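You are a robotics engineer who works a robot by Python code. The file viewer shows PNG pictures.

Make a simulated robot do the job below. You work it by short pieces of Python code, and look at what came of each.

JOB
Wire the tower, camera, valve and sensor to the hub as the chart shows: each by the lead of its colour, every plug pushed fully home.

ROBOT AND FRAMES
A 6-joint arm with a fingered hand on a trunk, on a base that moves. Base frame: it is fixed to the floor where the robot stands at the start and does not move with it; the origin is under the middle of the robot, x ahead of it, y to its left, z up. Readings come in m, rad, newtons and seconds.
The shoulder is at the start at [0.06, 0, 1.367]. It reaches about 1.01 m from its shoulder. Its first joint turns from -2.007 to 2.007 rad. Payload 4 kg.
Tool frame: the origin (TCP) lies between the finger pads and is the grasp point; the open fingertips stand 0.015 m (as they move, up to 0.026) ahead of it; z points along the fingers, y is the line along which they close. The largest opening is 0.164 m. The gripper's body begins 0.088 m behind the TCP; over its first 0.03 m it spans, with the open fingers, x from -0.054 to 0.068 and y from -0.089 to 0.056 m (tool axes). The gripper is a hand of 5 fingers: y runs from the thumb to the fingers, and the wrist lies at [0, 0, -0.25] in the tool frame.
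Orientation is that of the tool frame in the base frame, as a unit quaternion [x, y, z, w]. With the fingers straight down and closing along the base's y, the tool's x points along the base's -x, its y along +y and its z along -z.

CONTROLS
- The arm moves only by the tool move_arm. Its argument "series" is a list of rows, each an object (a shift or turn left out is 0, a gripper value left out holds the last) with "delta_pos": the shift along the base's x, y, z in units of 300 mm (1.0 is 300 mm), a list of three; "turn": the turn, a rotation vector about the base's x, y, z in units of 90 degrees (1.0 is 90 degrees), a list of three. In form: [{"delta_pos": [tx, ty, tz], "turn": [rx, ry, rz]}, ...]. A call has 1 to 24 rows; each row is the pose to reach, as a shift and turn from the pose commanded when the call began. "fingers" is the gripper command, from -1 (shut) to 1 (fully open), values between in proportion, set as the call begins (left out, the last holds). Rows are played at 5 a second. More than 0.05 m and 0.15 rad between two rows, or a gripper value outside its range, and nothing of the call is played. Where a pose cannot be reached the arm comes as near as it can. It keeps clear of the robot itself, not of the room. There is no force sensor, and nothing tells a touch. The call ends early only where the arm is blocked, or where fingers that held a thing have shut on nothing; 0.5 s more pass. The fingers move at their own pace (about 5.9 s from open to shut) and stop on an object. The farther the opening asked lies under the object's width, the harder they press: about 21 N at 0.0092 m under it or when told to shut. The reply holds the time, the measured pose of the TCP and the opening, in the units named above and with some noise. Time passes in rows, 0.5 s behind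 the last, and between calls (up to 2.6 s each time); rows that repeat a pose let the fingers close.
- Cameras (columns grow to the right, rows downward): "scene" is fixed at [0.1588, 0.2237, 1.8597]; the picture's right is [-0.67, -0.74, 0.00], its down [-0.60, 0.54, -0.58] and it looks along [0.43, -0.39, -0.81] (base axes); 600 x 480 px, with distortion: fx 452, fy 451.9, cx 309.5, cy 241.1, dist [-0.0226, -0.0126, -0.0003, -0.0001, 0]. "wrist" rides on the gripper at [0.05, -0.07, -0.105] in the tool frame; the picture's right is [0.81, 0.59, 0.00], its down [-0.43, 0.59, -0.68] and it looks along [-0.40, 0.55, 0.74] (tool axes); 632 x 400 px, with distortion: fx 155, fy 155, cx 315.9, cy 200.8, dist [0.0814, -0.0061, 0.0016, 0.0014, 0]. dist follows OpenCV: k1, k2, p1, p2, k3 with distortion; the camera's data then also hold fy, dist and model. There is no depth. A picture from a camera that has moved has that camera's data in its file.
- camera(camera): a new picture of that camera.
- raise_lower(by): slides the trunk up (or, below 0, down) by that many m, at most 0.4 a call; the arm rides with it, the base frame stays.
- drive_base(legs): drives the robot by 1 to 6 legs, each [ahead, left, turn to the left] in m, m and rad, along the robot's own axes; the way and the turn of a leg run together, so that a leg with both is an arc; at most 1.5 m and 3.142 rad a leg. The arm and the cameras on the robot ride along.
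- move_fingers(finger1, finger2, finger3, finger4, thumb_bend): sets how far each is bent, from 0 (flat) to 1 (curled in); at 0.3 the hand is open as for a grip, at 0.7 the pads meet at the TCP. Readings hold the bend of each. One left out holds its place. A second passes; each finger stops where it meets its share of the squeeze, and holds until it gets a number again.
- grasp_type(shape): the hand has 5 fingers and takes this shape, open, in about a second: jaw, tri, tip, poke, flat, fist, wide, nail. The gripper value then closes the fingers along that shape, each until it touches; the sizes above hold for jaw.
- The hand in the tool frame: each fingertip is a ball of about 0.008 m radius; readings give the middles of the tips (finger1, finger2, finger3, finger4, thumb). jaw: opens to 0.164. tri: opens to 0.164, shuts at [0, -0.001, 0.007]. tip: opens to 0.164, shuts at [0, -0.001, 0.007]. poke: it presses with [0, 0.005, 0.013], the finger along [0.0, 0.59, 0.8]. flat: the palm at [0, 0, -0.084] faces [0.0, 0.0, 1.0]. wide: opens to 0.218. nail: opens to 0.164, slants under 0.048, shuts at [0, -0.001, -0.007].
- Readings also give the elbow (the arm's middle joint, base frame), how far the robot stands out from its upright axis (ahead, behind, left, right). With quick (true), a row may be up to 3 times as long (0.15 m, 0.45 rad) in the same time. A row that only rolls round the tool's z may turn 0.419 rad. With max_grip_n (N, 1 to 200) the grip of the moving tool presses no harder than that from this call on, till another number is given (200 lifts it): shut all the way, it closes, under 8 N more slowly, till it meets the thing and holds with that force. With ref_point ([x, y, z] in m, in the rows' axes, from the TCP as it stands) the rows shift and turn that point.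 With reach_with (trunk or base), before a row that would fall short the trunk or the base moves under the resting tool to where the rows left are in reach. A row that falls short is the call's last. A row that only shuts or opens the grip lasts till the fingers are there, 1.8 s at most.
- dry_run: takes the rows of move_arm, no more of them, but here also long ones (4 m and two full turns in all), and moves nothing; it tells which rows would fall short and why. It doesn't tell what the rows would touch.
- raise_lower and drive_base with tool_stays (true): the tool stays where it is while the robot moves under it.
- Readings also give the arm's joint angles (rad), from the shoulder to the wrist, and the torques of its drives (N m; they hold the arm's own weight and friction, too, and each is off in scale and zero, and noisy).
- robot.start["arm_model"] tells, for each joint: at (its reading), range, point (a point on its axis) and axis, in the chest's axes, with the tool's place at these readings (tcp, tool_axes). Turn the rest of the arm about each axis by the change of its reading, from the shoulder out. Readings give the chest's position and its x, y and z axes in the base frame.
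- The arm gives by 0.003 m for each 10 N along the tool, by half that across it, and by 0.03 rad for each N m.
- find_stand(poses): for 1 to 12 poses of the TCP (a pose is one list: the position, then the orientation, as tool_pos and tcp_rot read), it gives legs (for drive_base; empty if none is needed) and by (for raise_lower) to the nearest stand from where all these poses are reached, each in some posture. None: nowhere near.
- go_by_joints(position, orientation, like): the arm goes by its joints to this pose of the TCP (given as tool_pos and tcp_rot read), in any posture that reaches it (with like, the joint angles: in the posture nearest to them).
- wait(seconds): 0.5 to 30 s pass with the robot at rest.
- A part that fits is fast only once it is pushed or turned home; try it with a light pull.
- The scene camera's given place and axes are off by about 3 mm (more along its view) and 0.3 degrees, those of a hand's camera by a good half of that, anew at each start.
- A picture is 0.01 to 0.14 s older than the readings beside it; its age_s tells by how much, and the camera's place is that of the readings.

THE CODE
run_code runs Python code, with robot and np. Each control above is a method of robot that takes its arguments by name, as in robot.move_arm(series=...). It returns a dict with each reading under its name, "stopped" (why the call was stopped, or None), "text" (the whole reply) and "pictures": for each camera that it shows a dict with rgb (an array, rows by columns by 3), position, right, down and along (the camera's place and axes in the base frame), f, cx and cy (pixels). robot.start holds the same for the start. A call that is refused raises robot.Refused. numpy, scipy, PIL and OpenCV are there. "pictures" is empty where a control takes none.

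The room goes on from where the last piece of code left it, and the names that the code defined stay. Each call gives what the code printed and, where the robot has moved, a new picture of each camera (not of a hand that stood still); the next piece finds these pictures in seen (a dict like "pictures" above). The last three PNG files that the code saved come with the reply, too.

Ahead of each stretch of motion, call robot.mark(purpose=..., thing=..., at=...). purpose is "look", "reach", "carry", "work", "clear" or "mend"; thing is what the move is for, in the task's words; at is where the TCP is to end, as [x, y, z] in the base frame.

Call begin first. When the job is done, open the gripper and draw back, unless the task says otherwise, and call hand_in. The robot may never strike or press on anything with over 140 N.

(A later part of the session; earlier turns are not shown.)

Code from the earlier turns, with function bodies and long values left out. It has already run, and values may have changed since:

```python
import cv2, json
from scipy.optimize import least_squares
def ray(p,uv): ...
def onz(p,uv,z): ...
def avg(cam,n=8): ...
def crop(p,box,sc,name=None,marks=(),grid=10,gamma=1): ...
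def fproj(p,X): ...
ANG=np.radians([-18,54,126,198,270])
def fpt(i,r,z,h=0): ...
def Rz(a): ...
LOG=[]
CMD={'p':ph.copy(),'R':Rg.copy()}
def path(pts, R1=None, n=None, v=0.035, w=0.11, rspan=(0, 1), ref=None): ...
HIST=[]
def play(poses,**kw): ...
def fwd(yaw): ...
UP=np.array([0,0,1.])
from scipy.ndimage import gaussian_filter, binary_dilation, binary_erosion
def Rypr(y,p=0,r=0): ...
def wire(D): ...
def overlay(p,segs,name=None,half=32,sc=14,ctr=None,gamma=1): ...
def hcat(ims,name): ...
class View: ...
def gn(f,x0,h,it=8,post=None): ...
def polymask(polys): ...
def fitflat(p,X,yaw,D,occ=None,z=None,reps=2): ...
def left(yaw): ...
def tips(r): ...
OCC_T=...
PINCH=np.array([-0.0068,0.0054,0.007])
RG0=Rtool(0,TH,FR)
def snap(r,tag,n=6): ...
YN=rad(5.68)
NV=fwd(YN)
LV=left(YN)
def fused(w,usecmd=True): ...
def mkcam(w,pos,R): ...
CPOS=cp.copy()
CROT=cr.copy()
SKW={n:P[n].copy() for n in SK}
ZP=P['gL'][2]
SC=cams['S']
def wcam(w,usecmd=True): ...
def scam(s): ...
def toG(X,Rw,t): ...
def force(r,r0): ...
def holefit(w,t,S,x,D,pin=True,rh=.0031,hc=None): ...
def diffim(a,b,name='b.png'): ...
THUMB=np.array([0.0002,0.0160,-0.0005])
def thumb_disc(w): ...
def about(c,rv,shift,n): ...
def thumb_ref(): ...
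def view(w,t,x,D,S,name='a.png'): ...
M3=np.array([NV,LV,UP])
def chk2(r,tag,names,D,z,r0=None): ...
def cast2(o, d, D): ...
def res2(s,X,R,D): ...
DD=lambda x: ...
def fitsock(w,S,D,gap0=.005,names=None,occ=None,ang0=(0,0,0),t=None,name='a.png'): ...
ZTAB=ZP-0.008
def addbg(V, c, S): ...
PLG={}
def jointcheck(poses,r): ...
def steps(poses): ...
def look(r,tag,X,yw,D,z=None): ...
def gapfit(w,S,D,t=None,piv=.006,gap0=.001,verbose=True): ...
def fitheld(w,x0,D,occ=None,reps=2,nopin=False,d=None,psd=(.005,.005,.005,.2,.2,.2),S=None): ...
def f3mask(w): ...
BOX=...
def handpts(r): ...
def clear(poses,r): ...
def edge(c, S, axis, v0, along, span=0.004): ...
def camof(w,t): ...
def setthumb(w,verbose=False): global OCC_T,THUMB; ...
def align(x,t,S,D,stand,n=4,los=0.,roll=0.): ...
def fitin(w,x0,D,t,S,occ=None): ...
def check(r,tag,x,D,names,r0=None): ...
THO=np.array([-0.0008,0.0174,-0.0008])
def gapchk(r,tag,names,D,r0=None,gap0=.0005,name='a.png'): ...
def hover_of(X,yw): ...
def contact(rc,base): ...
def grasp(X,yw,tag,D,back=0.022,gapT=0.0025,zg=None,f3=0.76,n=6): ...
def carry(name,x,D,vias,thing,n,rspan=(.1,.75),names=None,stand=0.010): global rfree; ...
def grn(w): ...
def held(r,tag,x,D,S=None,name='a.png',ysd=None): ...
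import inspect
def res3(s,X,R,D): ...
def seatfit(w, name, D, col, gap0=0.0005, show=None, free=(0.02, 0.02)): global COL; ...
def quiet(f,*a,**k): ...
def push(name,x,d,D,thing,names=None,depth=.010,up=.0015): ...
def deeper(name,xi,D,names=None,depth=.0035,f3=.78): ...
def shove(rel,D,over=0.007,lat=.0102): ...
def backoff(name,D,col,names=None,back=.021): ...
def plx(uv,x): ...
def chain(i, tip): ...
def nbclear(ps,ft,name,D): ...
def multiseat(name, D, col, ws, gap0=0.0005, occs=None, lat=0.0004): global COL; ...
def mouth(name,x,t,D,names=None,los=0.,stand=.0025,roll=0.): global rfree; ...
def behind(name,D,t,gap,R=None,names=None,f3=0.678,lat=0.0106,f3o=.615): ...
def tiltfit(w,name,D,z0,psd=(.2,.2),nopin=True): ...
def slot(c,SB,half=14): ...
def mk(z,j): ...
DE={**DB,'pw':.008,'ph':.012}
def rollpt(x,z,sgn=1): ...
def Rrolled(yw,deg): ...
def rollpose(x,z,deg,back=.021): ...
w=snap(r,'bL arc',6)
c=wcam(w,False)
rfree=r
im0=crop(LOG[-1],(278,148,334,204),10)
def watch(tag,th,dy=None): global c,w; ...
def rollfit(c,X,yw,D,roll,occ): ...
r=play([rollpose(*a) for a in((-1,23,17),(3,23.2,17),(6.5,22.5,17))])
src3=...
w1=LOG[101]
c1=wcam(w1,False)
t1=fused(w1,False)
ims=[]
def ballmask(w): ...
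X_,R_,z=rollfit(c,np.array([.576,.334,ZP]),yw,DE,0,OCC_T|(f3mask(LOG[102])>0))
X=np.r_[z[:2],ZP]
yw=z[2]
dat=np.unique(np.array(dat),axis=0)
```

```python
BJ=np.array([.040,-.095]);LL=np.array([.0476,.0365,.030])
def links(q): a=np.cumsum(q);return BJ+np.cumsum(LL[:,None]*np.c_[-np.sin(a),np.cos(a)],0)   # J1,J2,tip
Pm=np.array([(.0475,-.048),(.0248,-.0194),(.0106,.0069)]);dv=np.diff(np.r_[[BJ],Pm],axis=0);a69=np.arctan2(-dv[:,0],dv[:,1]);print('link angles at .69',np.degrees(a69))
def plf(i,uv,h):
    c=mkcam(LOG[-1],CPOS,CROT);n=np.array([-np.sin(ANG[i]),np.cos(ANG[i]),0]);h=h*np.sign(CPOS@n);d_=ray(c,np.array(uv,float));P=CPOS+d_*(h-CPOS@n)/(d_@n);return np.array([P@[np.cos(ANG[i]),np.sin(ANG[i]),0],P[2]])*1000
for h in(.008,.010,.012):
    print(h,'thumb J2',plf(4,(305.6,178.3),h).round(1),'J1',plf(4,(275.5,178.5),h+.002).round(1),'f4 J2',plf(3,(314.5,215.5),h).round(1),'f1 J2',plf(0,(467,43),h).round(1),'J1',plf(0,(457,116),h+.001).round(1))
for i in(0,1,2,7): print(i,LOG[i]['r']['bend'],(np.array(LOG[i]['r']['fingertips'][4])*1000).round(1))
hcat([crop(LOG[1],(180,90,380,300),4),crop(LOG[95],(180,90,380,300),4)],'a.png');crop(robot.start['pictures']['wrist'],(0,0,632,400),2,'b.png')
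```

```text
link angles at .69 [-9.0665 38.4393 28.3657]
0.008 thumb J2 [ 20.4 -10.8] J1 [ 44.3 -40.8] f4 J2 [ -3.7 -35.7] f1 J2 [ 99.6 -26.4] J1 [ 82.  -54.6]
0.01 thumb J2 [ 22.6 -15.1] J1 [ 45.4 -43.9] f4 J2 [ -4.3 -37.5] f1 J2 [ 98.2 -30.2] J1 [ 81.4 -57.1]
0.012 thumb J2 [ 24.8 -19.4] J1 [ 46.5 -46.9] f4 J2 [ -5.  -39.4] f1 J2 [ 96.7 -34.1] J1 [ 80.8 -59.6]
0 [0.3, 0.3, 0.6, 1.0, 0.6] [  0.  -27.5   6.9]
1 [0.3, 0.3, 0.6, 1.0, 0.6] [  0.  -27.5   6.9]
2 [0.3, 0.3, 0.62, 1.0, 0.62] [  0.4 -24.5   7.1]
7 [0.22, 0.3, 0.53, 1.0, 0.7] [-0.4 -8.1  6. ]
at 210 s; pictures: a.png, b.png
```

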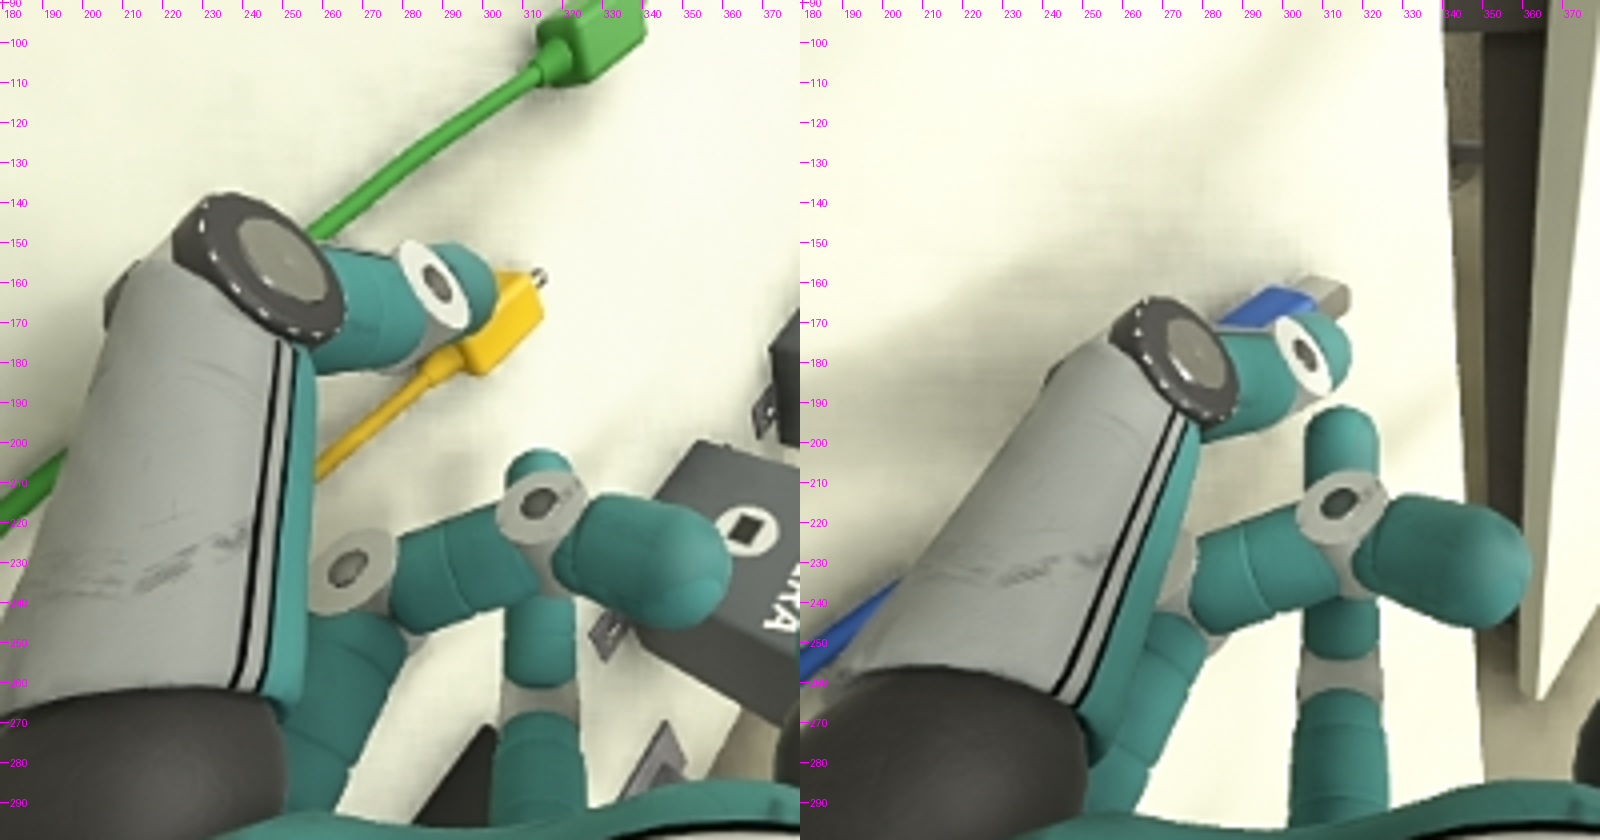

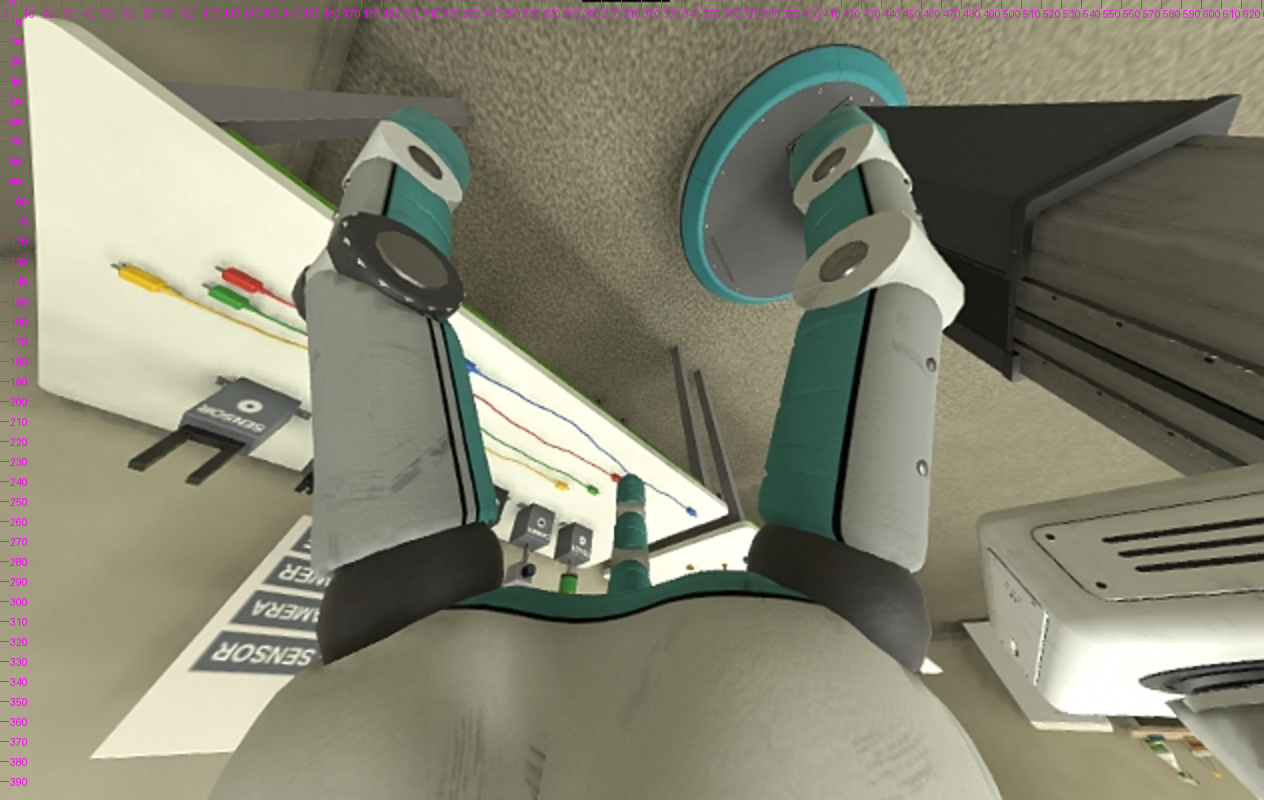

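```python
OBS=[(4,.3,(200.5,130),(212.5,81),(90,7)),(4,.6,(245,155),(288.5,160.5),(27.7,7)),(4,.69,(275.5,178.5),(305.6,178.3),(10.4,6.9)),(0,.3,(422,130),(415,81),(90,7)),(0,.15,(457,116),(467,43),(107.9,-3.5)),(3,1.,(266.5,232),(314.5,215.5),(-21.3,-47.3))]
def ff(v):
    o=[]
    for i,b_,u1,u2,tp in OBS:
        j1=plf(i,u1,v[0]/1000);j2=plf(i,u2,v[1]/1000);o+=[np.linalg.norm(j1-v[2:4])-v[4],np.linalg.norm(j2-j1)-v[5],np.linalg.norm(tp-j2)-v[6]]
    return np.r_[o,(v[0]-11)*.2,(v[1]-10)*.2,(v[2]-40)*.03,(v[3]+95)*.03]
sol=least_squares(ff,[11,10,40,-95,50,36,26]);v=sol.x;print(v.round(1),sol.fun.round(1))
for i,b_,u1,u2,tp in OBS:
    P=np.array([v[2:4],plf(i,u1,v[0]/1000),plf(i,u2,v[1]/1000),tp]);dv=np.diff(P,axis=0);print(b_,P[1:3].round(1).ravel(),'angles',np.degrees(np.arctan2(-dv[:,0],dv[:,1])).round(1))
# disc radii
for i,h,pts in((4,v[0],((228,139),(262,173))),(4,v[1],((281,150),(296,171))),(3,v[0],((257,239),(277,225))),(3,v[1],((304.5,220),(324.5,211)))):
    print('dia',np.linalg.norm(plf(i,pts[0],h/1000)-plf(i,pts[1],h/1000)).round(1))
```

```text
[  7.9   7.8  46.7 -87.3  49.4  34.6  21.7] [ 0.2  0.8 -1.  -0.3  1.9 -0.7  0.4  0.9 -1.8 -0.  -1.3  1.6 -0.  -2.3  2.3 -0.2 -0.  -0.4 -0.6 -0.4  0.2  0.2]
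0.3 [ 75.2 -46.8  86.7 -13.4] angles [-35.2 -19.   -9.1]
0.6 [ 60.3 -40.2  38.1 -11.2] angles [-16.1  37.4  29.8]
0.69 [ 43.1 -37.7  20.2 -10.4] angles [ 4.2 40.  29.6]
0.3 [ 75.6 -47.3  87.2 -16.1] angles [-35.8 -20.4  -6.9]
0.15 [ 82.3 -53.2  99.8 -26. ] angles [-46.2 -32.7 -19.9]
1.0 [ 30.5 -40.9  -3.6 -35.5] angles [ 19.2  80.9 123.8]
dia 18.0
dia 16.0
dia 15.3
dia 14.5
at 210 s; pictures: none, as the robot has not moved
```

```python
BJ=np.array([.0467,-.0873]);LL=np.array([.0494,.0346,.0217])
def fchain(i,b_,tip=None):
    if b_>=.7 or b_<.5:
        tab=np.array([[.05,-53,-41,-28],[.15,-46.2,-32.7,-19.9],[.3,-35.5,-19.7,-8],[.7,6,40,29.7],[1,19.2,80.9,123.8]]);a=np.radians([np.interp(b_,tab[:,0],tab[:,k]) for k in(1,2,3)])
        P=BJ+np.cumsum(LL[:,None]*np.c_[-np.sin(a),np.cos(a)],0)
        if b_>=.7: a0=np.radians([6,40,29.7]);P+=((np.array([.0082,.0068])-BJ-(LL[:,None]*np.c_[-np.sin(a0),np.cos(a0)]).sum(0))*(1-b_)/.3)*np.array([[.3],[.8],[1]])
    else:
        T=np.array([.09-.205*(b_-.3),.007]);J2=T+LL[2]*np.array([np.sin(.518),-np.cos(.518)]);d_=J2-BJ;n=np.linalg.norm(d_);a=(LL[0]**2-LL[1]**2+n*n)/(2*n);J1=BJ+d_/n*a+np.sqrt(max(LL[0]**2-a*a,0))*np.array([d_[1],-d_[0]])/n;P=np.array([J1,J2,T])
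    o=[fpt(i,*q) for q in P[::-1]]+[fpt(i,*BJ)]
    if tip is not None: dd=np.array(tip)-o[0];o=[q+k*dd for q,k in zip(o,(1,.8,.45,0))]
    return o
RAD=[.008,.0085,.0095,.013]
def design(bt,E,dl=0,sep=.0296):
    th=fchain(4,bt);b3=brentq(lambda b_:np.linalg.norm(fchain(2,b_)[0]-th[0])-sep,.52,.69);f3=fchain(2,b3);c=(th[0]+f3[0])/2
    y=(th[0]-f3[0])/sep;zp=np.array([0,0,1.])-y*y[2];zp/=np.linalg.norm(zp);wv=np.cross(zp,y);x=np.cos(E)*zp+np.sin(E)*wv;G=Rz(-dl)@np.array([x,y,np.cross(x,y)]);return c,G,b3,th,f3
from scipy.optimize import brentq
for bt in(.755,.77,.785):
    for E in(44,50,56):
        c_,G,b3,th,f3=design(bt,np.radians(E));g=lambda P:(G@(P-c_)*1000)
        print(bt,E,'f3',round(b3,3),'tilt',round(np.degrees(np.arcsin(-G[1,2])),1),'thJ2',g(th[1]).round(1),'f3J1',g(f3[2]).round(1),'low',round(g(f3[2])[1]-9.5,1),'f2 open',g(fchain(1,.08)[0]).round(0),g(fchain(1,.08)[1]).round(0),'f2 .58',g(fchain(1,.58)[0]).round(0),'f1',g(fchain(0,.15)[0]).round(0),'f4J1',g(fchain(3,1.)[2]).round(0))
```

```text
0.755 44 f3 0.591 tilt 14.8 thJ2 [-14.9  30.6   0.6] f3J1 [-37.4 -32.5  38.1] low -42.0 f2 open [ 65. -11.  91.] [46. -4. 97.] f2 .58 [25.  6. 18.] f1 [ 55. 105.  28.] f4J1 [-50.  16.   7.]
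0.755 50 f3 0.591 tilt 14.8 thJ2 [-14.7  30.6   2.1] f3J1 [-33.2 -32.5  41.8] low -42.0 f2 open [ 74. -11.  83.] [56. -4. 92.] f2 .58 [27.  6. 15.] f1 [ 58. 105.  22.] f4J1 [-49.  16.  12.]
0.755 56 f3 0.591 tilt 14.8 thJ2 [-14.4  30.6   3.6] f3J1 [-28.7 -32.5  45. ] low -42.0 f2 open [ 83. -11.  75.] [65. -4. 85.] f2 .58 [28.  6. 12.] f1 [ 60. 105.  16.] f4J1 [-48.  16.  17.]
0.77 44 f3 0.585 tilt 19.5 thJ2 [-13.9  31.3  -2.4] f3J1 [-37.3 -27.5  40.2] low -37.0 f2 open [67. -3. 89.] [48.  5. 94.] f2 .58 [26.  8. 15.] f1 [ 59. 107.  15.] f4J1 [-49.  19.   4.]
0.77 50 f3 0.585 tilt 19.5 thJ2 [-14.1  31.3  -0.9] f3J1 [-32.9 -27.5  43.9] low -37.0 f2 open [76. -3. 81.] [57.  5. 89.] f2 .58 [27.  8. 12.] f1 [ 60. 107.   9.] f4J1 [-49.  19.  10.]
0.77 56 f3 0.585 tilt 19.5 thJ2 [-14.1  31.3   0.6] f3J1 [-28.1 -27.5  47. ] low -37.0 f2 open [84. -3. 73.] [66.  5. 82.] f2 .58 [28.  8.  9.] f1 [ 61. 107.   2.] f4J1 [-47.  19.  15.]
0.785 44 f3 0.581 tilt 24.7 thJ2 [-12.8  31.5  -5.4] f3J1 [-36.7 -22.   42. ] low -31.5 f2 open [69.  4. 85.] [51. 14. 91.] f2 .58 [27. 10. 12.] f1 [ 63. 106.   1.] f4J1 [-48.  22.   2.]
0.785 50 f3 0.581 tilt 24.7 thJ2 [-13.3  31.5  -4. ] f3J1 [-32.2 -22.   45.6] low -31.5 f2 open [78.  4. 78.] [60. 14. 85.] f2 .58 [28. 10.  9.] f1 [ 62. 106.  -5.] f4J1 [-48.  22.   7.]
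0.785 56 f3 0.581 tilt 24.7 thJ2 [-13.7  31.5  -2.6] f3J1 [-27.2 -22.   48.7] low -31.5 f2 open [86.  4. 69.] [68. 14. 78.] f2 .58 [29. 10.  6.] f1 [ 61. 106. -12.] f4J1 [-47.  22.  12.]
at 210 s; pictures: none, as the robot has not moved
```

```python
def boxsegs(S,rx,ry,rz):
    import itertools
    C_=np.array([S+a*NV+b_*LV+c_*UP for a in rx for b_ in ry for c_ in rz]);return np.array([(C_[i],C_[j]) for i,j in itertools.combinations(range(8),2) if bin(i^j).count('1')==1])
S=SKW['camera'];w0=robot.start['pictures']['wrist'];w0={**LOG[-1],**w0};w0['rgb']=np.array(w0['rgb'],float)
for k in('position','right','down','along'): w0[k]=np.array(w0[k])
print('post base',(M3@(onz(SC,(143.2,226.3),S[2]+.044)-S)*1000).round(1))
sg=np.concatenate([boxsegs(S,(0,.07),(-.04,.04),(-.044,.044)),boxsegs(S,(.018,.075),(-.021,.021),(.092,.134)),boxsegs(S,(-.004,.018),(-.013,.013),(.1,.126)),boxsegs(S,(.029,.041),(-.006,.006),(.044,.092))])
ims=[overlay(SC,sg,half=42,sc=9),overlay(w0,sg,half=21,sc=18)]
hcat(ims,'a.png');hcat([overlay(wcam(LOG[i]),sg,half=70,sc=5) for i in(59,0,85)],'b.png')
```

```text
post base [42.3 -2.3 44. ]
at 210 s; pictures: a.png
```

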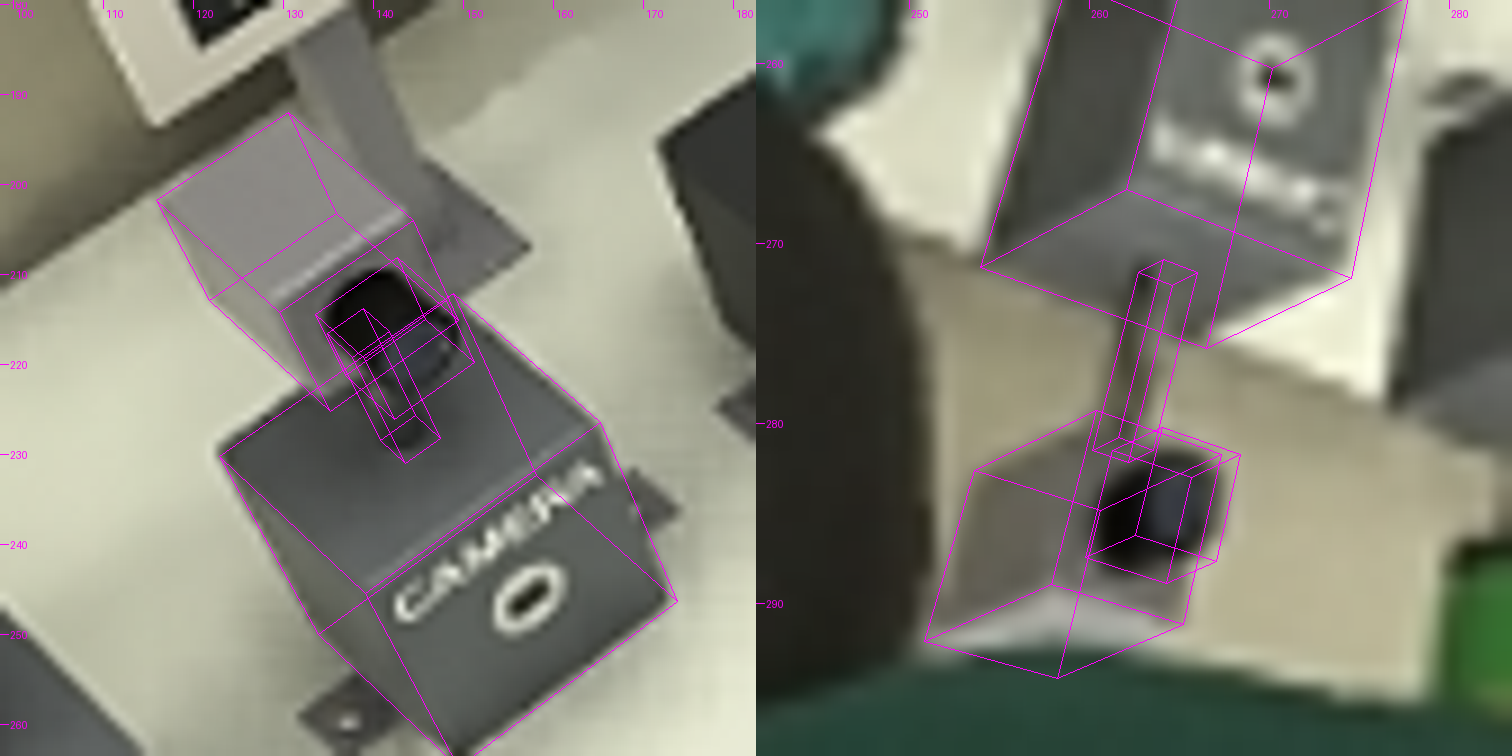

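```python
BOX=[b_ for b_ in BOX if b_[0] not in('camhead','lens')]+[('camhead',S,(.018,.075),(-.021,.021),(.092,.134)),('lens',S,(-.004,.018),(-.013,.013),(.1,.126)),('post',S,(.032,.047),(-.007,.007),(.044,.092))]
def handmodel(bend,ft=None):
    o=[]
    for i,nm in enumerate(('f1','f2','f3','f4','th')):
        ch=fchain(i,bend[i],None if ft is None else ft[i])
        for j in range(3):
            for u in(0,.33,.66): o.append((nm+'.%d'%j,(1-u)*ch[j]+u*ch[j+1],(1-u)*RAD[j]+u*RAD[j+1]))
        o.append((nm+'.b',fpt(i,.040,-.097),.019))
    o+=[('cam',CPOS-.012*CROT[:,2],.02),('palm',np.array([0,0,-.125]),.05),('wrist',np.array([0,0,-.25]),.06)]
    return o
def clear2(ps,hm,k=6):
    res={};C_=np.array([h[1] for h in hm]);rr=np.array([h[2] for h in hm])
    for p_,R_ in ps:
        Xw=p_+C_@R_.T;ds={'table':Xw[:,2]-ZTAB-rr}
        for bn,S_,*rg in BOX:
            q=(Xw-S_)@M3.T;rg=np.array(rg);ds[bn]=np.linalg.norm(np.maximum(np.maximum(rg[:,0]-q,q-rg[:,1]),0),axis=1)-rr
        for bn,d_ in ds.items():
            for h,dd in zip(hm,d_): res[h[0],bn]=min(res.get((h[0],bn),9),dd)
    print('clear',[(a,b_,round(float(v)*1000,1)) for (a,b_),v in sorted(res.items(),key=lambda a:a[1])[:k]]);return min(res.values())
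BT=.772;cT,GT,b3,th_,f3_=design(BT,np.radians(50));print(b3,cT,GT)
Rin=Rypr(YN,0,np.pi/2)@Rz(np.radians(-3))@GT
for f1 in(.40,.43,.46):
    hm=handmodel([f1,.08,b3,1,BT]);print(f1);clear2([(S-a*NV-Rin@cT,Rin) for a in(.06,.04,.03,.022)],hm)
hm=handmodel([.43,.08,b3-.035,1,BT]);Rg=Rz(yw)@GT;g=X-.022*fwd(yw);g[2]=ZTAB+.0096;clear2([(g-Rg@cT,Rg)],hm)
jointcheck([(g-Rg@cT,Rg)]*2,r);jointcheck([(S-a*NV-Rin@cT,Rin) for a in(.06,.022)],r)
```

```text
0.5844296463462129 [-0.0093  0.0153  0.0019] [[ 0.7171  0.349   0.6032]
 [ 0.6293 -0.6962 -0.3454]
 [ 0.2994  0.6273 -0.7189]]
0.4
clear [('f1.0', 'post', -5.4), ('f1.1', 'post', 5.7), ('f1.1', 'camhead', 6.2), ('f3.2', 'table', 10.9), ('f1.1', 'lens', 11.0), ('f1.0', 'camhead', 11.2)]
0.43
clear [('f1.0', 'post', -2.0), ('f1.1', 'post', 8.2), ('f1.0', 'camera', 8.5), ('f1.1', 'camhead', 10.4), ('f3.2', 'table', 10.9), ('f2.2', 'hub', 13.1)]
0.46
clear [('f1.0', 'post', 1.5), ('f1.0', 'camera', 3.3), ('f3.2', 'table', 10.9), ('f1.1', 'post', 10.9), ('f1.1', 'camera', 13.0), ('f2.2', 'hub', 13.1)]
clear [('f1.0', 'table', -8.7), ('th.2', 'table', -1.9), ('th.1', 'table', -1.3), ('th.0', 'table', 0.4), ('f3.0', 'table', 4.0), ('f1.1', 'table', 6.5)]
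q min [-0.98  1.24  1.82 -0.21 -0.69  0.47  0.  ] max [-0.98  1.24  1.82 -0.21 -0.69  0.47  0.  ] step [0. 0. 0. 0. 0. 0. 0.]
q min [-0.15  1.36  1.44 -0.97 -1.05  2.63  0.  ] max [-0.14  1.4   1.57 -0.92 -0.99  2.73  0.  ] step [0.   0.04 0.14 0.05 0.06 0.09 0.  ]
at 210 s; pictures: none, as the robot has not moved
```

```python
for bt in(.75,.758,.765):
    for E in(42,46,50):
        cT,GT,b3,th_,f3_=design(bt,np.radians(E));print(bt,E,round(b3,3))
        Rin=Rypr(YN,0,np.pi/2)@Rz(np.radians(-5))@GT
        clear2([(S-a*NV-Rin@cT,Rin) for a in(.045,.035,.025)],handmodel([.445,.08,b3,1,bt]),4)
        Rg=Rz(yw-np.radians(2))@GT;clear2([(g-Rg@cT,Rg)],handmodel([.445,.08,b3,1,bt]),5)
```

```text
0.75 42 0.593
clear [('f1.0', 'post', 1.9), ('f1.0', 'camera', 4.1), ('f3.2', 'table', 5.3), ('f2.1', 'hub', 7.4)]
clear [('f3.0', 'table', 1.6), ('th.0', 'table', 1.6), ('th.2', 'table', 1.8), ('th.1', 'table', 1.9), ('f4.2', 'table', 6.2)]
0.75 46 0.593
clear [('f1.0', 'post', 1.5), ('f1.0', 'camera', 4.1), ('f3.2', 'table', 5.1), ('f2.1', 'hub', 8.4)]
clear [('f3.0', 'table', 1.6), ('th.0', 'table', 1.6), ('th.1', 'table', 3.1), ('th.2', 'table', 4.5), ('f1.0', 'table', 6.0)]
0.75 50 0.593
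clear [('f1.0', 'post', 1.3), ('f1.0', 'camera', 4.1), ('f3.2', 'table', 4.8), ('f2.2', 'hub', 8.2)]
clear [('f3.0', 'table', 1.6), ('th.0', 'table', 1.6), ('f1.0', 'table', 3.0), ('th.1', 'table', 4.2), ('th.2', 'table', 7.2)]
0.758 42 0.59
clear [('f1.0', 'post', 0.7), ('f1.0', 'camera', 4.5), ('f3.2', 'table', 7.9), ('f2.1', 'hub', 8.2)]
clear [('th.2', 'table', -1.3), ('th.1', 'table', -0.7), ('th.0', 'table', 0.9), ('f3.0', 'table', 1.6), ('f1.0', 'table', 4.7)]
0.758 46 0.59
clear [('f1.0', 'post', 0.6), ('f1.0', 'camera', 4.5), ('f3.2', 'table', 7.6), ('f2.2', 'hub', 9.5)]
clear [('th.2', 'table', 1.3), ('th.1', 'table', 1.4), ('f3.0', 'table', 1.6), ('th.0', 'table', 1.6), ('f1.0', 'table', 1.7)]
0.758 50 0.59
clear [('f1.0', 'post', 0.7), ('f1.0', 'camera', 4.5), ('f3.2', 'table', 7.4), ('f2.2', 'hub', 9.7)]
clear [('f1.0', 'table', -1.3), ('f3.0', 'table', 1.6), ('th.0', 'table', 1.6), ('th.1', 'table', 2.6), ('th.2', 'table', 4.0)]
0.765 42 0.587
clear [('f1.0', 'post', -0.3), ('f1.0', 'camera', 4.5), ('f2.1', 'hub', 9.3), ('f3.2', 'table', 10.2)]
clear [('th.2', 'table', -4.1), ('th.1', 'table', -3.0), ('th.0', 'table', 0.0), ('f1.0', 'table', 0.9), ('f3.0', 'table', 1.6)]
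0.765 46 0.587
clear [('f1.0', 'post', -0.2), ('f1.0', 'camera', 4.5), ('f3.2', 'table', 9.9), ('f2.2', 'hub', 10.5)]
clear [('f1.0', 'table', -2.2), ('th.2', 'table', -1.5), ('th.1', 'table', -0.9), ('th.0', 'table', 0.7), ('f3.0', 'table', 1.6)]
0.765 50 0.587
clear [('f1.0', 'post', 0.2), ('f1.0', 'camera', 4.5), ('f3.2', 'table', 9.7), ('f1.1', 'post', 11.0)]
clear [('f1.0', 'table', -5.2), ('th.2', 'table', 1.1), ('th.1', 'table', 1.1), ('th.0', 'table', 1.4), ('f3.0', 'table', 1.6)]
at 210 s; pictures: none, as the robot has not moved
```

```python
BT=.755;ET=np.radians(47);cT,GT,b3,th_,f3_=design(BT,ET)
Rg=Rz(yw-np.radians(2))@GT;h=X-.042*fwd(yw)+.012*left(yw)+.022*UP
b=CMD['p']+CMD['R']@cT
ps=path([b+.018*UP-.002*fwd(yw),h],Rg,n=9,rspan=(.3,1),ref=cT);steps(ps);jointcheck(ps,r);clear2(ps,handmodel([.45,.08,.61,1,.69]),3)
robot.mark(purpose='mend',thing='regrip the blue plug so that the hand can turn it a quarter turn',at=ps[-1][0].tolist())
r=robot.move_fingers(finger1=0.45)
r=play(ps)
r=robot.move_fingers(finger3=0.545);tips(r)
r=robot.move_fingers(thumb_bend=BT+.004);tips(r)
```

```text
9 rows; max step 0.007 0.12739774669781778
q min [-0.92  1.16  1.55 -1.5  -0.85  0.65  0.  ] max [-0.7   1.3   1.92 -0.39 -0.68  1.85  0.  ] step [0.04 0.04 0.08 0.23 0.08 0.25 0.  ]
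clear [('f3.0', 'table', 9.3), ('th.0', 'table', 9.7), ('f3.1', 'table', 16.1)]
t 213.9 stopped None err mm [ 0.5 -1.   0.2] rot err [-0.0014  0.0002 -0.0003] tq [-0.15, -22.61, 0.51, -2.19, 0.09, -0.96, -0.06]
f3 [ -2.3 -31.6  -2.4] thumb [-1.7 17.4 -0.3] f4 [-25.7  11.   53.8] [0.45, 0.08, 0.54, 1.0, 0.69] None
f3 [ -2.3 -31.6  -2.4] thumb [-1.7  7.   6.7] f4 [-25.7  11.   53.8] [0.45, 0.08, 0.54, 1.0, 0.75] None
at 216 s; pictures: scene, wrist
```

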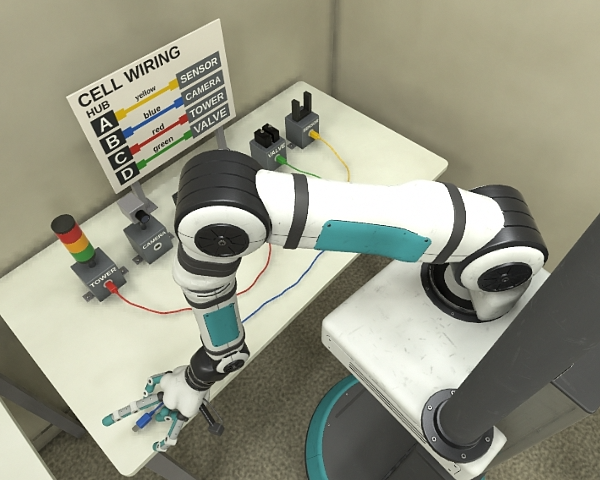

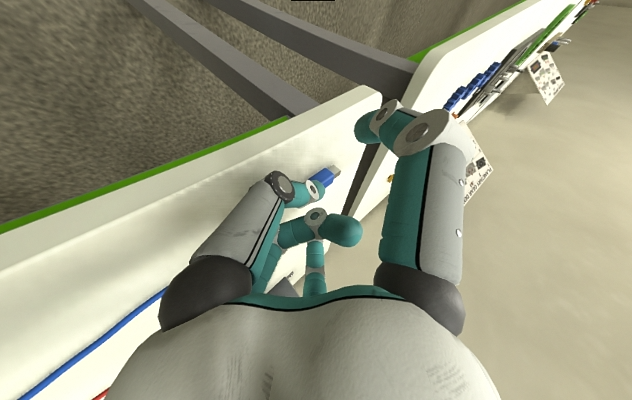

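```python
r=robot.wait(seconds=0.5);print(r['bend'],r['time']);ft=np.array(r['fingertips']);print((ft*1000).round(1))
for i,b_ in((0,.45),(2,.545),(4,BT)): print(i,(fchain(i,b_)[0]*1000).round(1))
w=snap(r,'bL hover2',8);ct=mkcam(w,CPOS,CROT)
mk_=[fproj(ct,P) for i in(0,2,4) for P in fchain(i,r['bend'][i],ft[i])[:1]]+[fproj(ct,P+[.008,0,0]) for P in fchain(4,BT)[1:3]]
crop(w,(240,120,400,260),7,'a.png',marks=mk_)
```

```text
[0.45, 0.08, 0.54, 1.0, 0.75] 216.2
[[ 56.  -18.1   7.3]
 [ 67.5  93.3  -9.5]
 [-24.1  32.    6.8]
 [ 20.2   6.8 -47.3]
 [  0.    1.    1.4]]
0 [ 56.7 -18.4  15.3]
2 [-23.4  32.2   7. ]
4 [ 0.   2.2 -0.6]
bL hover2 103
at 216 s; pictures: scene, wrist, a.png
```

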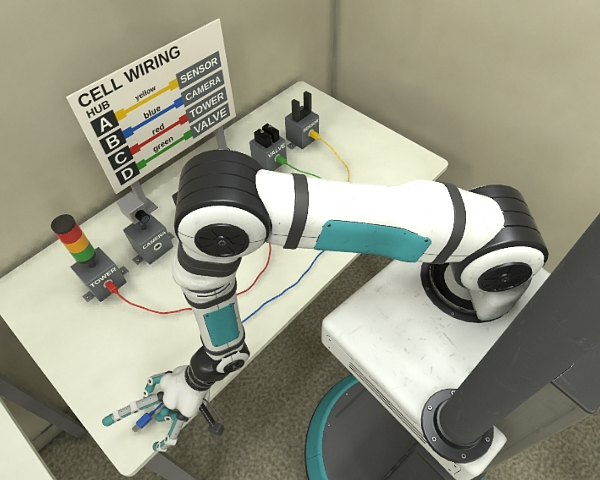

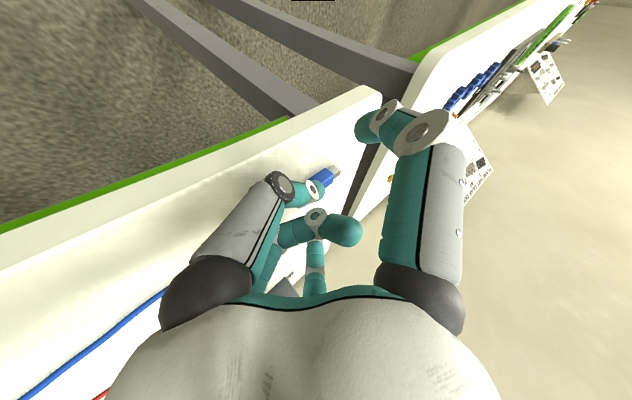

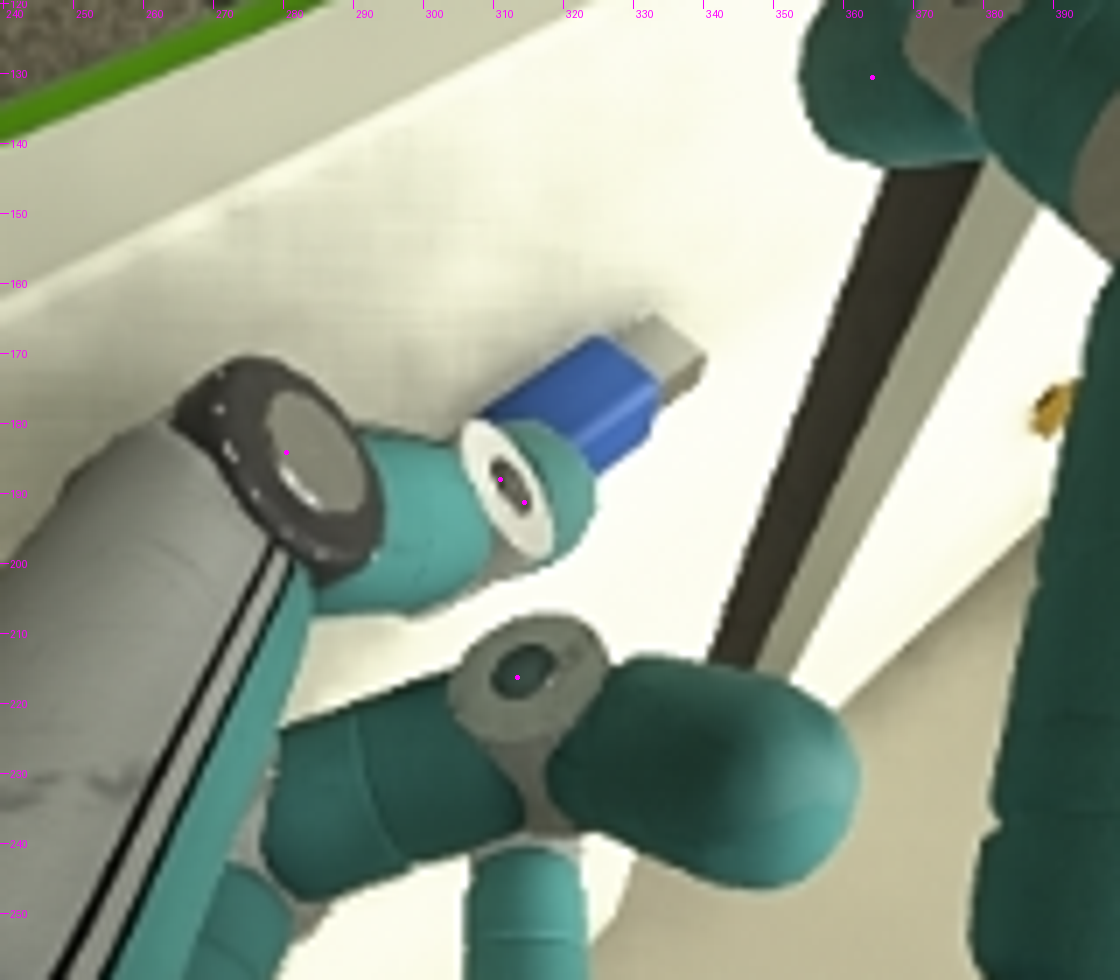

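```python
print('thumb J2',plf(4,(312.4,188.8),.008).round(1),'J1',plf(4,(285,184),.008).round(1),'f1 J2',plf(0,(382.5,116),.008).round(1),'J1',plf(0,(417,131.5),.008).round(1))
def fchain(i,b_,tip=None):
    if b_>=.7:
        u=(b_-.7)/.3;a=np.radians(np.array([6,40,29.7])*(1-u)+u*np.array([19.2,80.9,123.8]));P=BJ+np.cumsum(LL[:,None]*np.c_[-np.sin(a),np.cos(a)],0)
        a0=np.radians([6,40,29.7]);P+=((np.array([.0082,.0072])-BJ-(LL[:,None]*np.c_[-np.sin(a0),np.cos(a0)]).sum(0))*(1-u))*np.array([[.3],[.8],[1]])
    elif b_<=.3:
        tab=np.array([[.05,-53,-41,-28],[.15,-46.2,-32.7,-19.9],[.3,-35.5,-19.7,-8]]);a=np.radians([np.interp(b_,tab[:,0],tab[:,k]) for k in(1,2,3)]);P=BJ+np.cumsum(LL[:,None]*np.c_[-np.sin(a),np.cos(a)],0)
    else:
        an=np.interp(b_,[.3,.45],[-.14,.518]);T=np.array([.09-.205*(b_-.3),.007]);J2=T+LL[2]*np.array([np.sin(an),-np.cos(an)]);d_=J2-BJ;n=np.linalg.norm(d_);a=(LL[0]**2-LL[1]**2+n*n)/(2*n);J1=BJ+d_/n*a+np.sqrt(max(LL[0]**2-a*a,0))*np.array([d_[1],-d_[0]])/n;P=np.array([J1,J2,T])
    o=[fpt(i,*q) for q in P[::-1]]+[fpt(i,*BJ)]
    if tip is not None: dd=np.array(tip)-o[0];o=[q+k*dd for q,k in zip(o,(1,.8,.45,0))]
    return o
print((np.array(fchain(4,.748))*1000).round(1),(np.array(fchain(0,.45))*1000).round(1))
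for bt in(.748,.758):
    for E in(44,48):
        cT,GT,b3,th_,f3_=design(bt,np.radians(E));print(bt,E,round(b3,3))
        Rin=Rypr(YN,0,np.pi/2)@Rz(np.radians(-5))@GT
        clear2([(S-a*NV-Rin@cT,Rin) for a in(.045,.035,.025)],handmodel([.45,.08,b3,1,bt]),4)
        Rg=Rz(yw-np.radians(2))@GT;clear2([(g-Rg@cT,Rg)],handmodel([.45,.08,b3,1,bt]),5)
```

```text
thumb J2 [ 12.1 -14.5] J1 [ 36.6 -35.4] f1 J2 [ 71.1 -16.2] J1 [ 74.5 -46.2]
[[  0.    1.    0.8]
 [ -0.  -14.4 -14.6]
 [ -0.  -39.6 -38.4]
 [ -0.  -46.7 -87.3]] [[ 56.4 -18.3   7. ]
 [ 66.6 -21.6 -11.9]
 [ 70.5 -22.9 -46.2]
 [ 44.4 -14.4 -87.3]]
0.748 44 0.594
clear [('f3.2', 'table', 4.0), ('f1.0', 'camera', 5.5), ('f2.1', 'hub', 7.2), ('f3.1', 'table', 8.4)]
clear [('f3.0', 'table', 1.6), ('th.0', 'table', 1.6), ('th.1', 'table', 3.1), ('th.2', 'table', 4.4), ('f4.2', 'table', 8.5)]
0.748 48 0.594
clear [('f3.2', 'table', 3.8), ('f1.0', 'camera', 5.4), ('f2.2', 'hub', 7.9), ('f3.1', 'table', 8.2)]
clear [('f3.0', 'table', 1.6), ('th.0', 'table', 1.6), ('th.1', 'table', 4.2), ('th.2', 'table', 7.2), ('f1.0', 'table', 11.8)]
0.758 44 0.589
clear [('f1.0', 'camera', 6.5), ('f3.2', 'table', 7.2), ('f1.0', 'post', 7.5), ('f2.1', 'hub', 8.6)]
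clear [('th.2', 'table', 0.5), ('th.1', 'table', 0.7), ('th.0', 'table', 1.4), ('f3.0', 'table', 1.6), ('f4.2', 'table', 6.9)]
0.758 48 0.589
clear [('f1.0', 'camera', 6.5), ('f3.2', 'table', 6.9), ('f1.0', 'post', 7.1), ('f2.2', 'hub', 9.1)]
clear [('f3.0', 'table', 1.6), ('th.0', 'table', 1.6), ('th.1', 'table', 2.3), ('th.2', 'table', 3.2), ('f1.0', 'table', 6.4)]
at 216 s; pictures: none, as the robot has not moved
```

```python
r=robot.move_fingers(thumb_bend=0.770);print(r['bend'],(np.array(r['fingertips'][4])*1000).round(1))
w=snap(r,'bL hover3',8);WT0=w;ct=mkcam(w,CPOS,CROT)
crop(w,(260,150,360,230),11,'a.png',marks=[fproj(ct,np.array(r['fingertips'][4]))],grid=5)
```

```text
[0.45, 0.08, 0.54, 1.0, 0.76] [-0.1  3.3 -1.8]
bL hover3 104
at 217 s; pictures: scene, wrist, a.png
```

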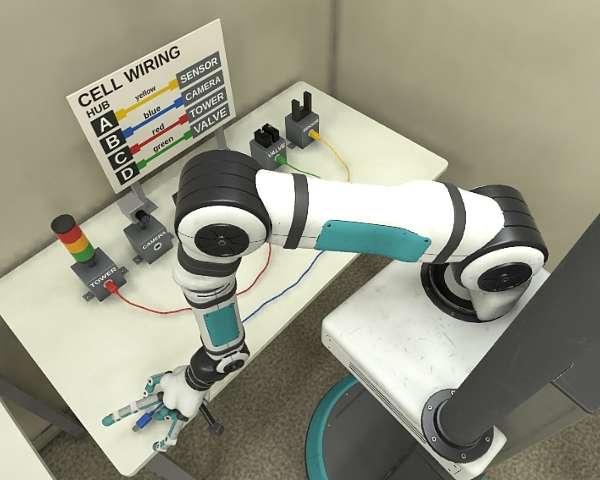

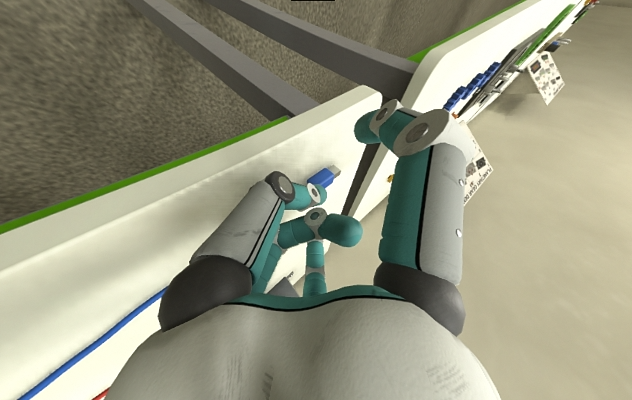

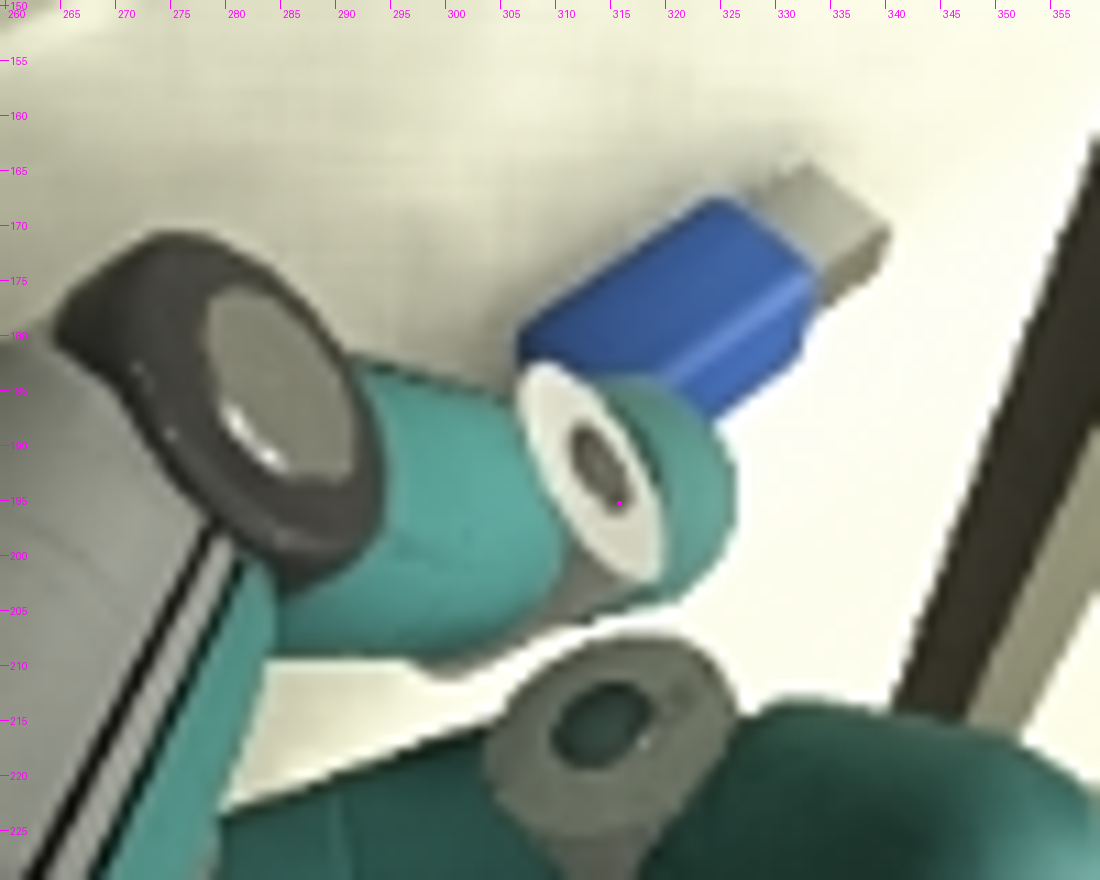

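```python
MODE0=dict(PINCH=PINCH,RG0=RG0,THO=THO,setthumb=setthumb,f3mask=f3mask)
BT=.76;ET=np.radians(49);cT,GT,b3,th_,f3_=design(BT,ET);TIP1=np.array([0,.0032,-.0013])
def setthumb1(w,verbose=False):
    global THUMB,OCC_T
    up=lambda a:cv2.resize(a.astype(np.float32),None,fx=8,fy=8,interpolation=cv2.INTER_CUBIC)
    m=np.zeros((18*8,14*8),np.float32);cv2.ellipse(m,(int(6.8*8),int(9.3*8)),(int(9*8),int(4.5*8)),60,0,360,1,-1)
    sc=cv2.matchTemplate(up(w['rgb'][175:209,299:329,0]),up(WT0['rgb'][183:201,307:321,0]),cv2.TM_CCOEFF_NORMED,mask=m);j=np.unravel_index(np.nanargmax(sc),sc.shape);s_=np.array([j[1]/8-8,j[0]/8-8])
    c=mkcam(w,CPOS,CROT)
    def pl(uv): d=ray(c,uv);return CPOS+d*(0.008-CPOS[0])/d[0]
    u0=np.array([314.,192]);THUMB=GT@(TIP1+1.1*(pl(u0+s_)-pl(u0))-cT)
    OCC_T=polymask([np.array([(200,165),(280,168),(292,180),(305,183.5),(307,180.5),(318,181.5),(325,186),(328.2,194),(326,202),(320,206.5),(301,213),(284,212),(283,300),(200,300)])+s_,[(255,228),(302,213),(307,207),(316,205),(324,207),(329,211),(350,213),(365,230),(365,300),(255,300)]])
    print('thumb',(THUMB*1000).round(1),round(float(np.nanmax(sc)),2))
MODE1=dict(PINCH=cT,RG0=GT,THO=GT@(TIP1-cT),setthumb=setthumb1,f3mask=f3mask);globals().update(MODE1);COL='b'
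tips(r);print(THO,b3,[(GT@(fchain(2,b_)[0]-cT)*1000).round(1) for b_ in(.545,.57,b3)])
X,yw=look(r,'bL hover4',X,yw,DE)
def down1(X,yw,tag,back=.0225,gapT=.0015,zg=ZTAB+.0098):
    ly=THO[1]-.008-gapT-.0079;g=X-back*fwd(yw)-ly*left(yw);g[2]=zg;Rg=Rz(yw-np.radians(1))@GT
    ps=path([g+.016*UP,g],Rg,n=6,rspan=(0,.6));clear2(ps,handmodel([.45,.08,.545,1,BT]),4)
    robot.mark(purpose='reach',thing='plug of the blue lead',at=ps[-1][0].tolist());r0=r;r_=play(ps);tips(r_);force(r_,r0)
    w=snap(r_,tag+' down',6);setthumb(w);t=fused(w,False);c=wcam(w,False);X2,y2,e=fitflat(c,X,yw,DE,OCC_T,ZP);x=toG(X2,Rypr(y2),t);print('before',(x[:3]*1000).round(1),np.degrees(x[3:]).round(1),e,'wanted y',ly*1000)
    overlay(c,X2+wire(DE)@Rypr(y2).T,'b.png',half=28,sc=13);return r_,x
r,xa=down1(X,yw,'bL')
```

```text
f3 [ -1.8 -23.6   1.9] thumb [-0.5 14.8  0.7] f4 [-13.9  36.9  43.4] [0.45, 0.08, 0.54, 1.0, 0.76] None
[-0.0001  0.0148  0.0003] 0.588290989765993 [array([ -1.2, -23.3,   2.2]), array([ -0.5, -18.4,   0.9]), array([  0. , -14.8,  -0. ])]
bL hover4 105
thumb [-0.1 14.8  0.3] 1.0
[0.5752 0.3344 0.8688] 96.34443119535003 4.936628891713181 moved [-1.3  0.3  0. ]
clear [('th.0', 'table', 1.8), ('th.1', 'table', 2.4), ('th.2', 'table', 3.2), ('f3.0', 'table', 4.0)]
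t 218.7 stopped None err mm [ 0.2 -1.1 -1.2] rot err [0.0047 0.0013 0.0017] tq [0.41, -22.86, -0.02, -3.37, 0.02, -0.71, 0.09]
f3 [ -1.8 -23.6   1.9] thumb [-0.5 14.8  0.7] f4 [-13.9  36.9  43.4] [0.45, 0.08, 0.54, 1.0, 0.76] None
force by hand N (in,left,up) [ 1.5  2.5 -3.8] res [-2.8  1.7  1.1  2.  -0.8 -0.5]
bL down 106
thumb [-0.1 14.8  0.3] 1.0
before [22.4 -2.9 -1.6] [-0.8 -0.3 -0.1] 6.332239637906052 wanted y -2.6389403409378747
at 219 s; pictures: scene, wrist, a.png, b.png
```

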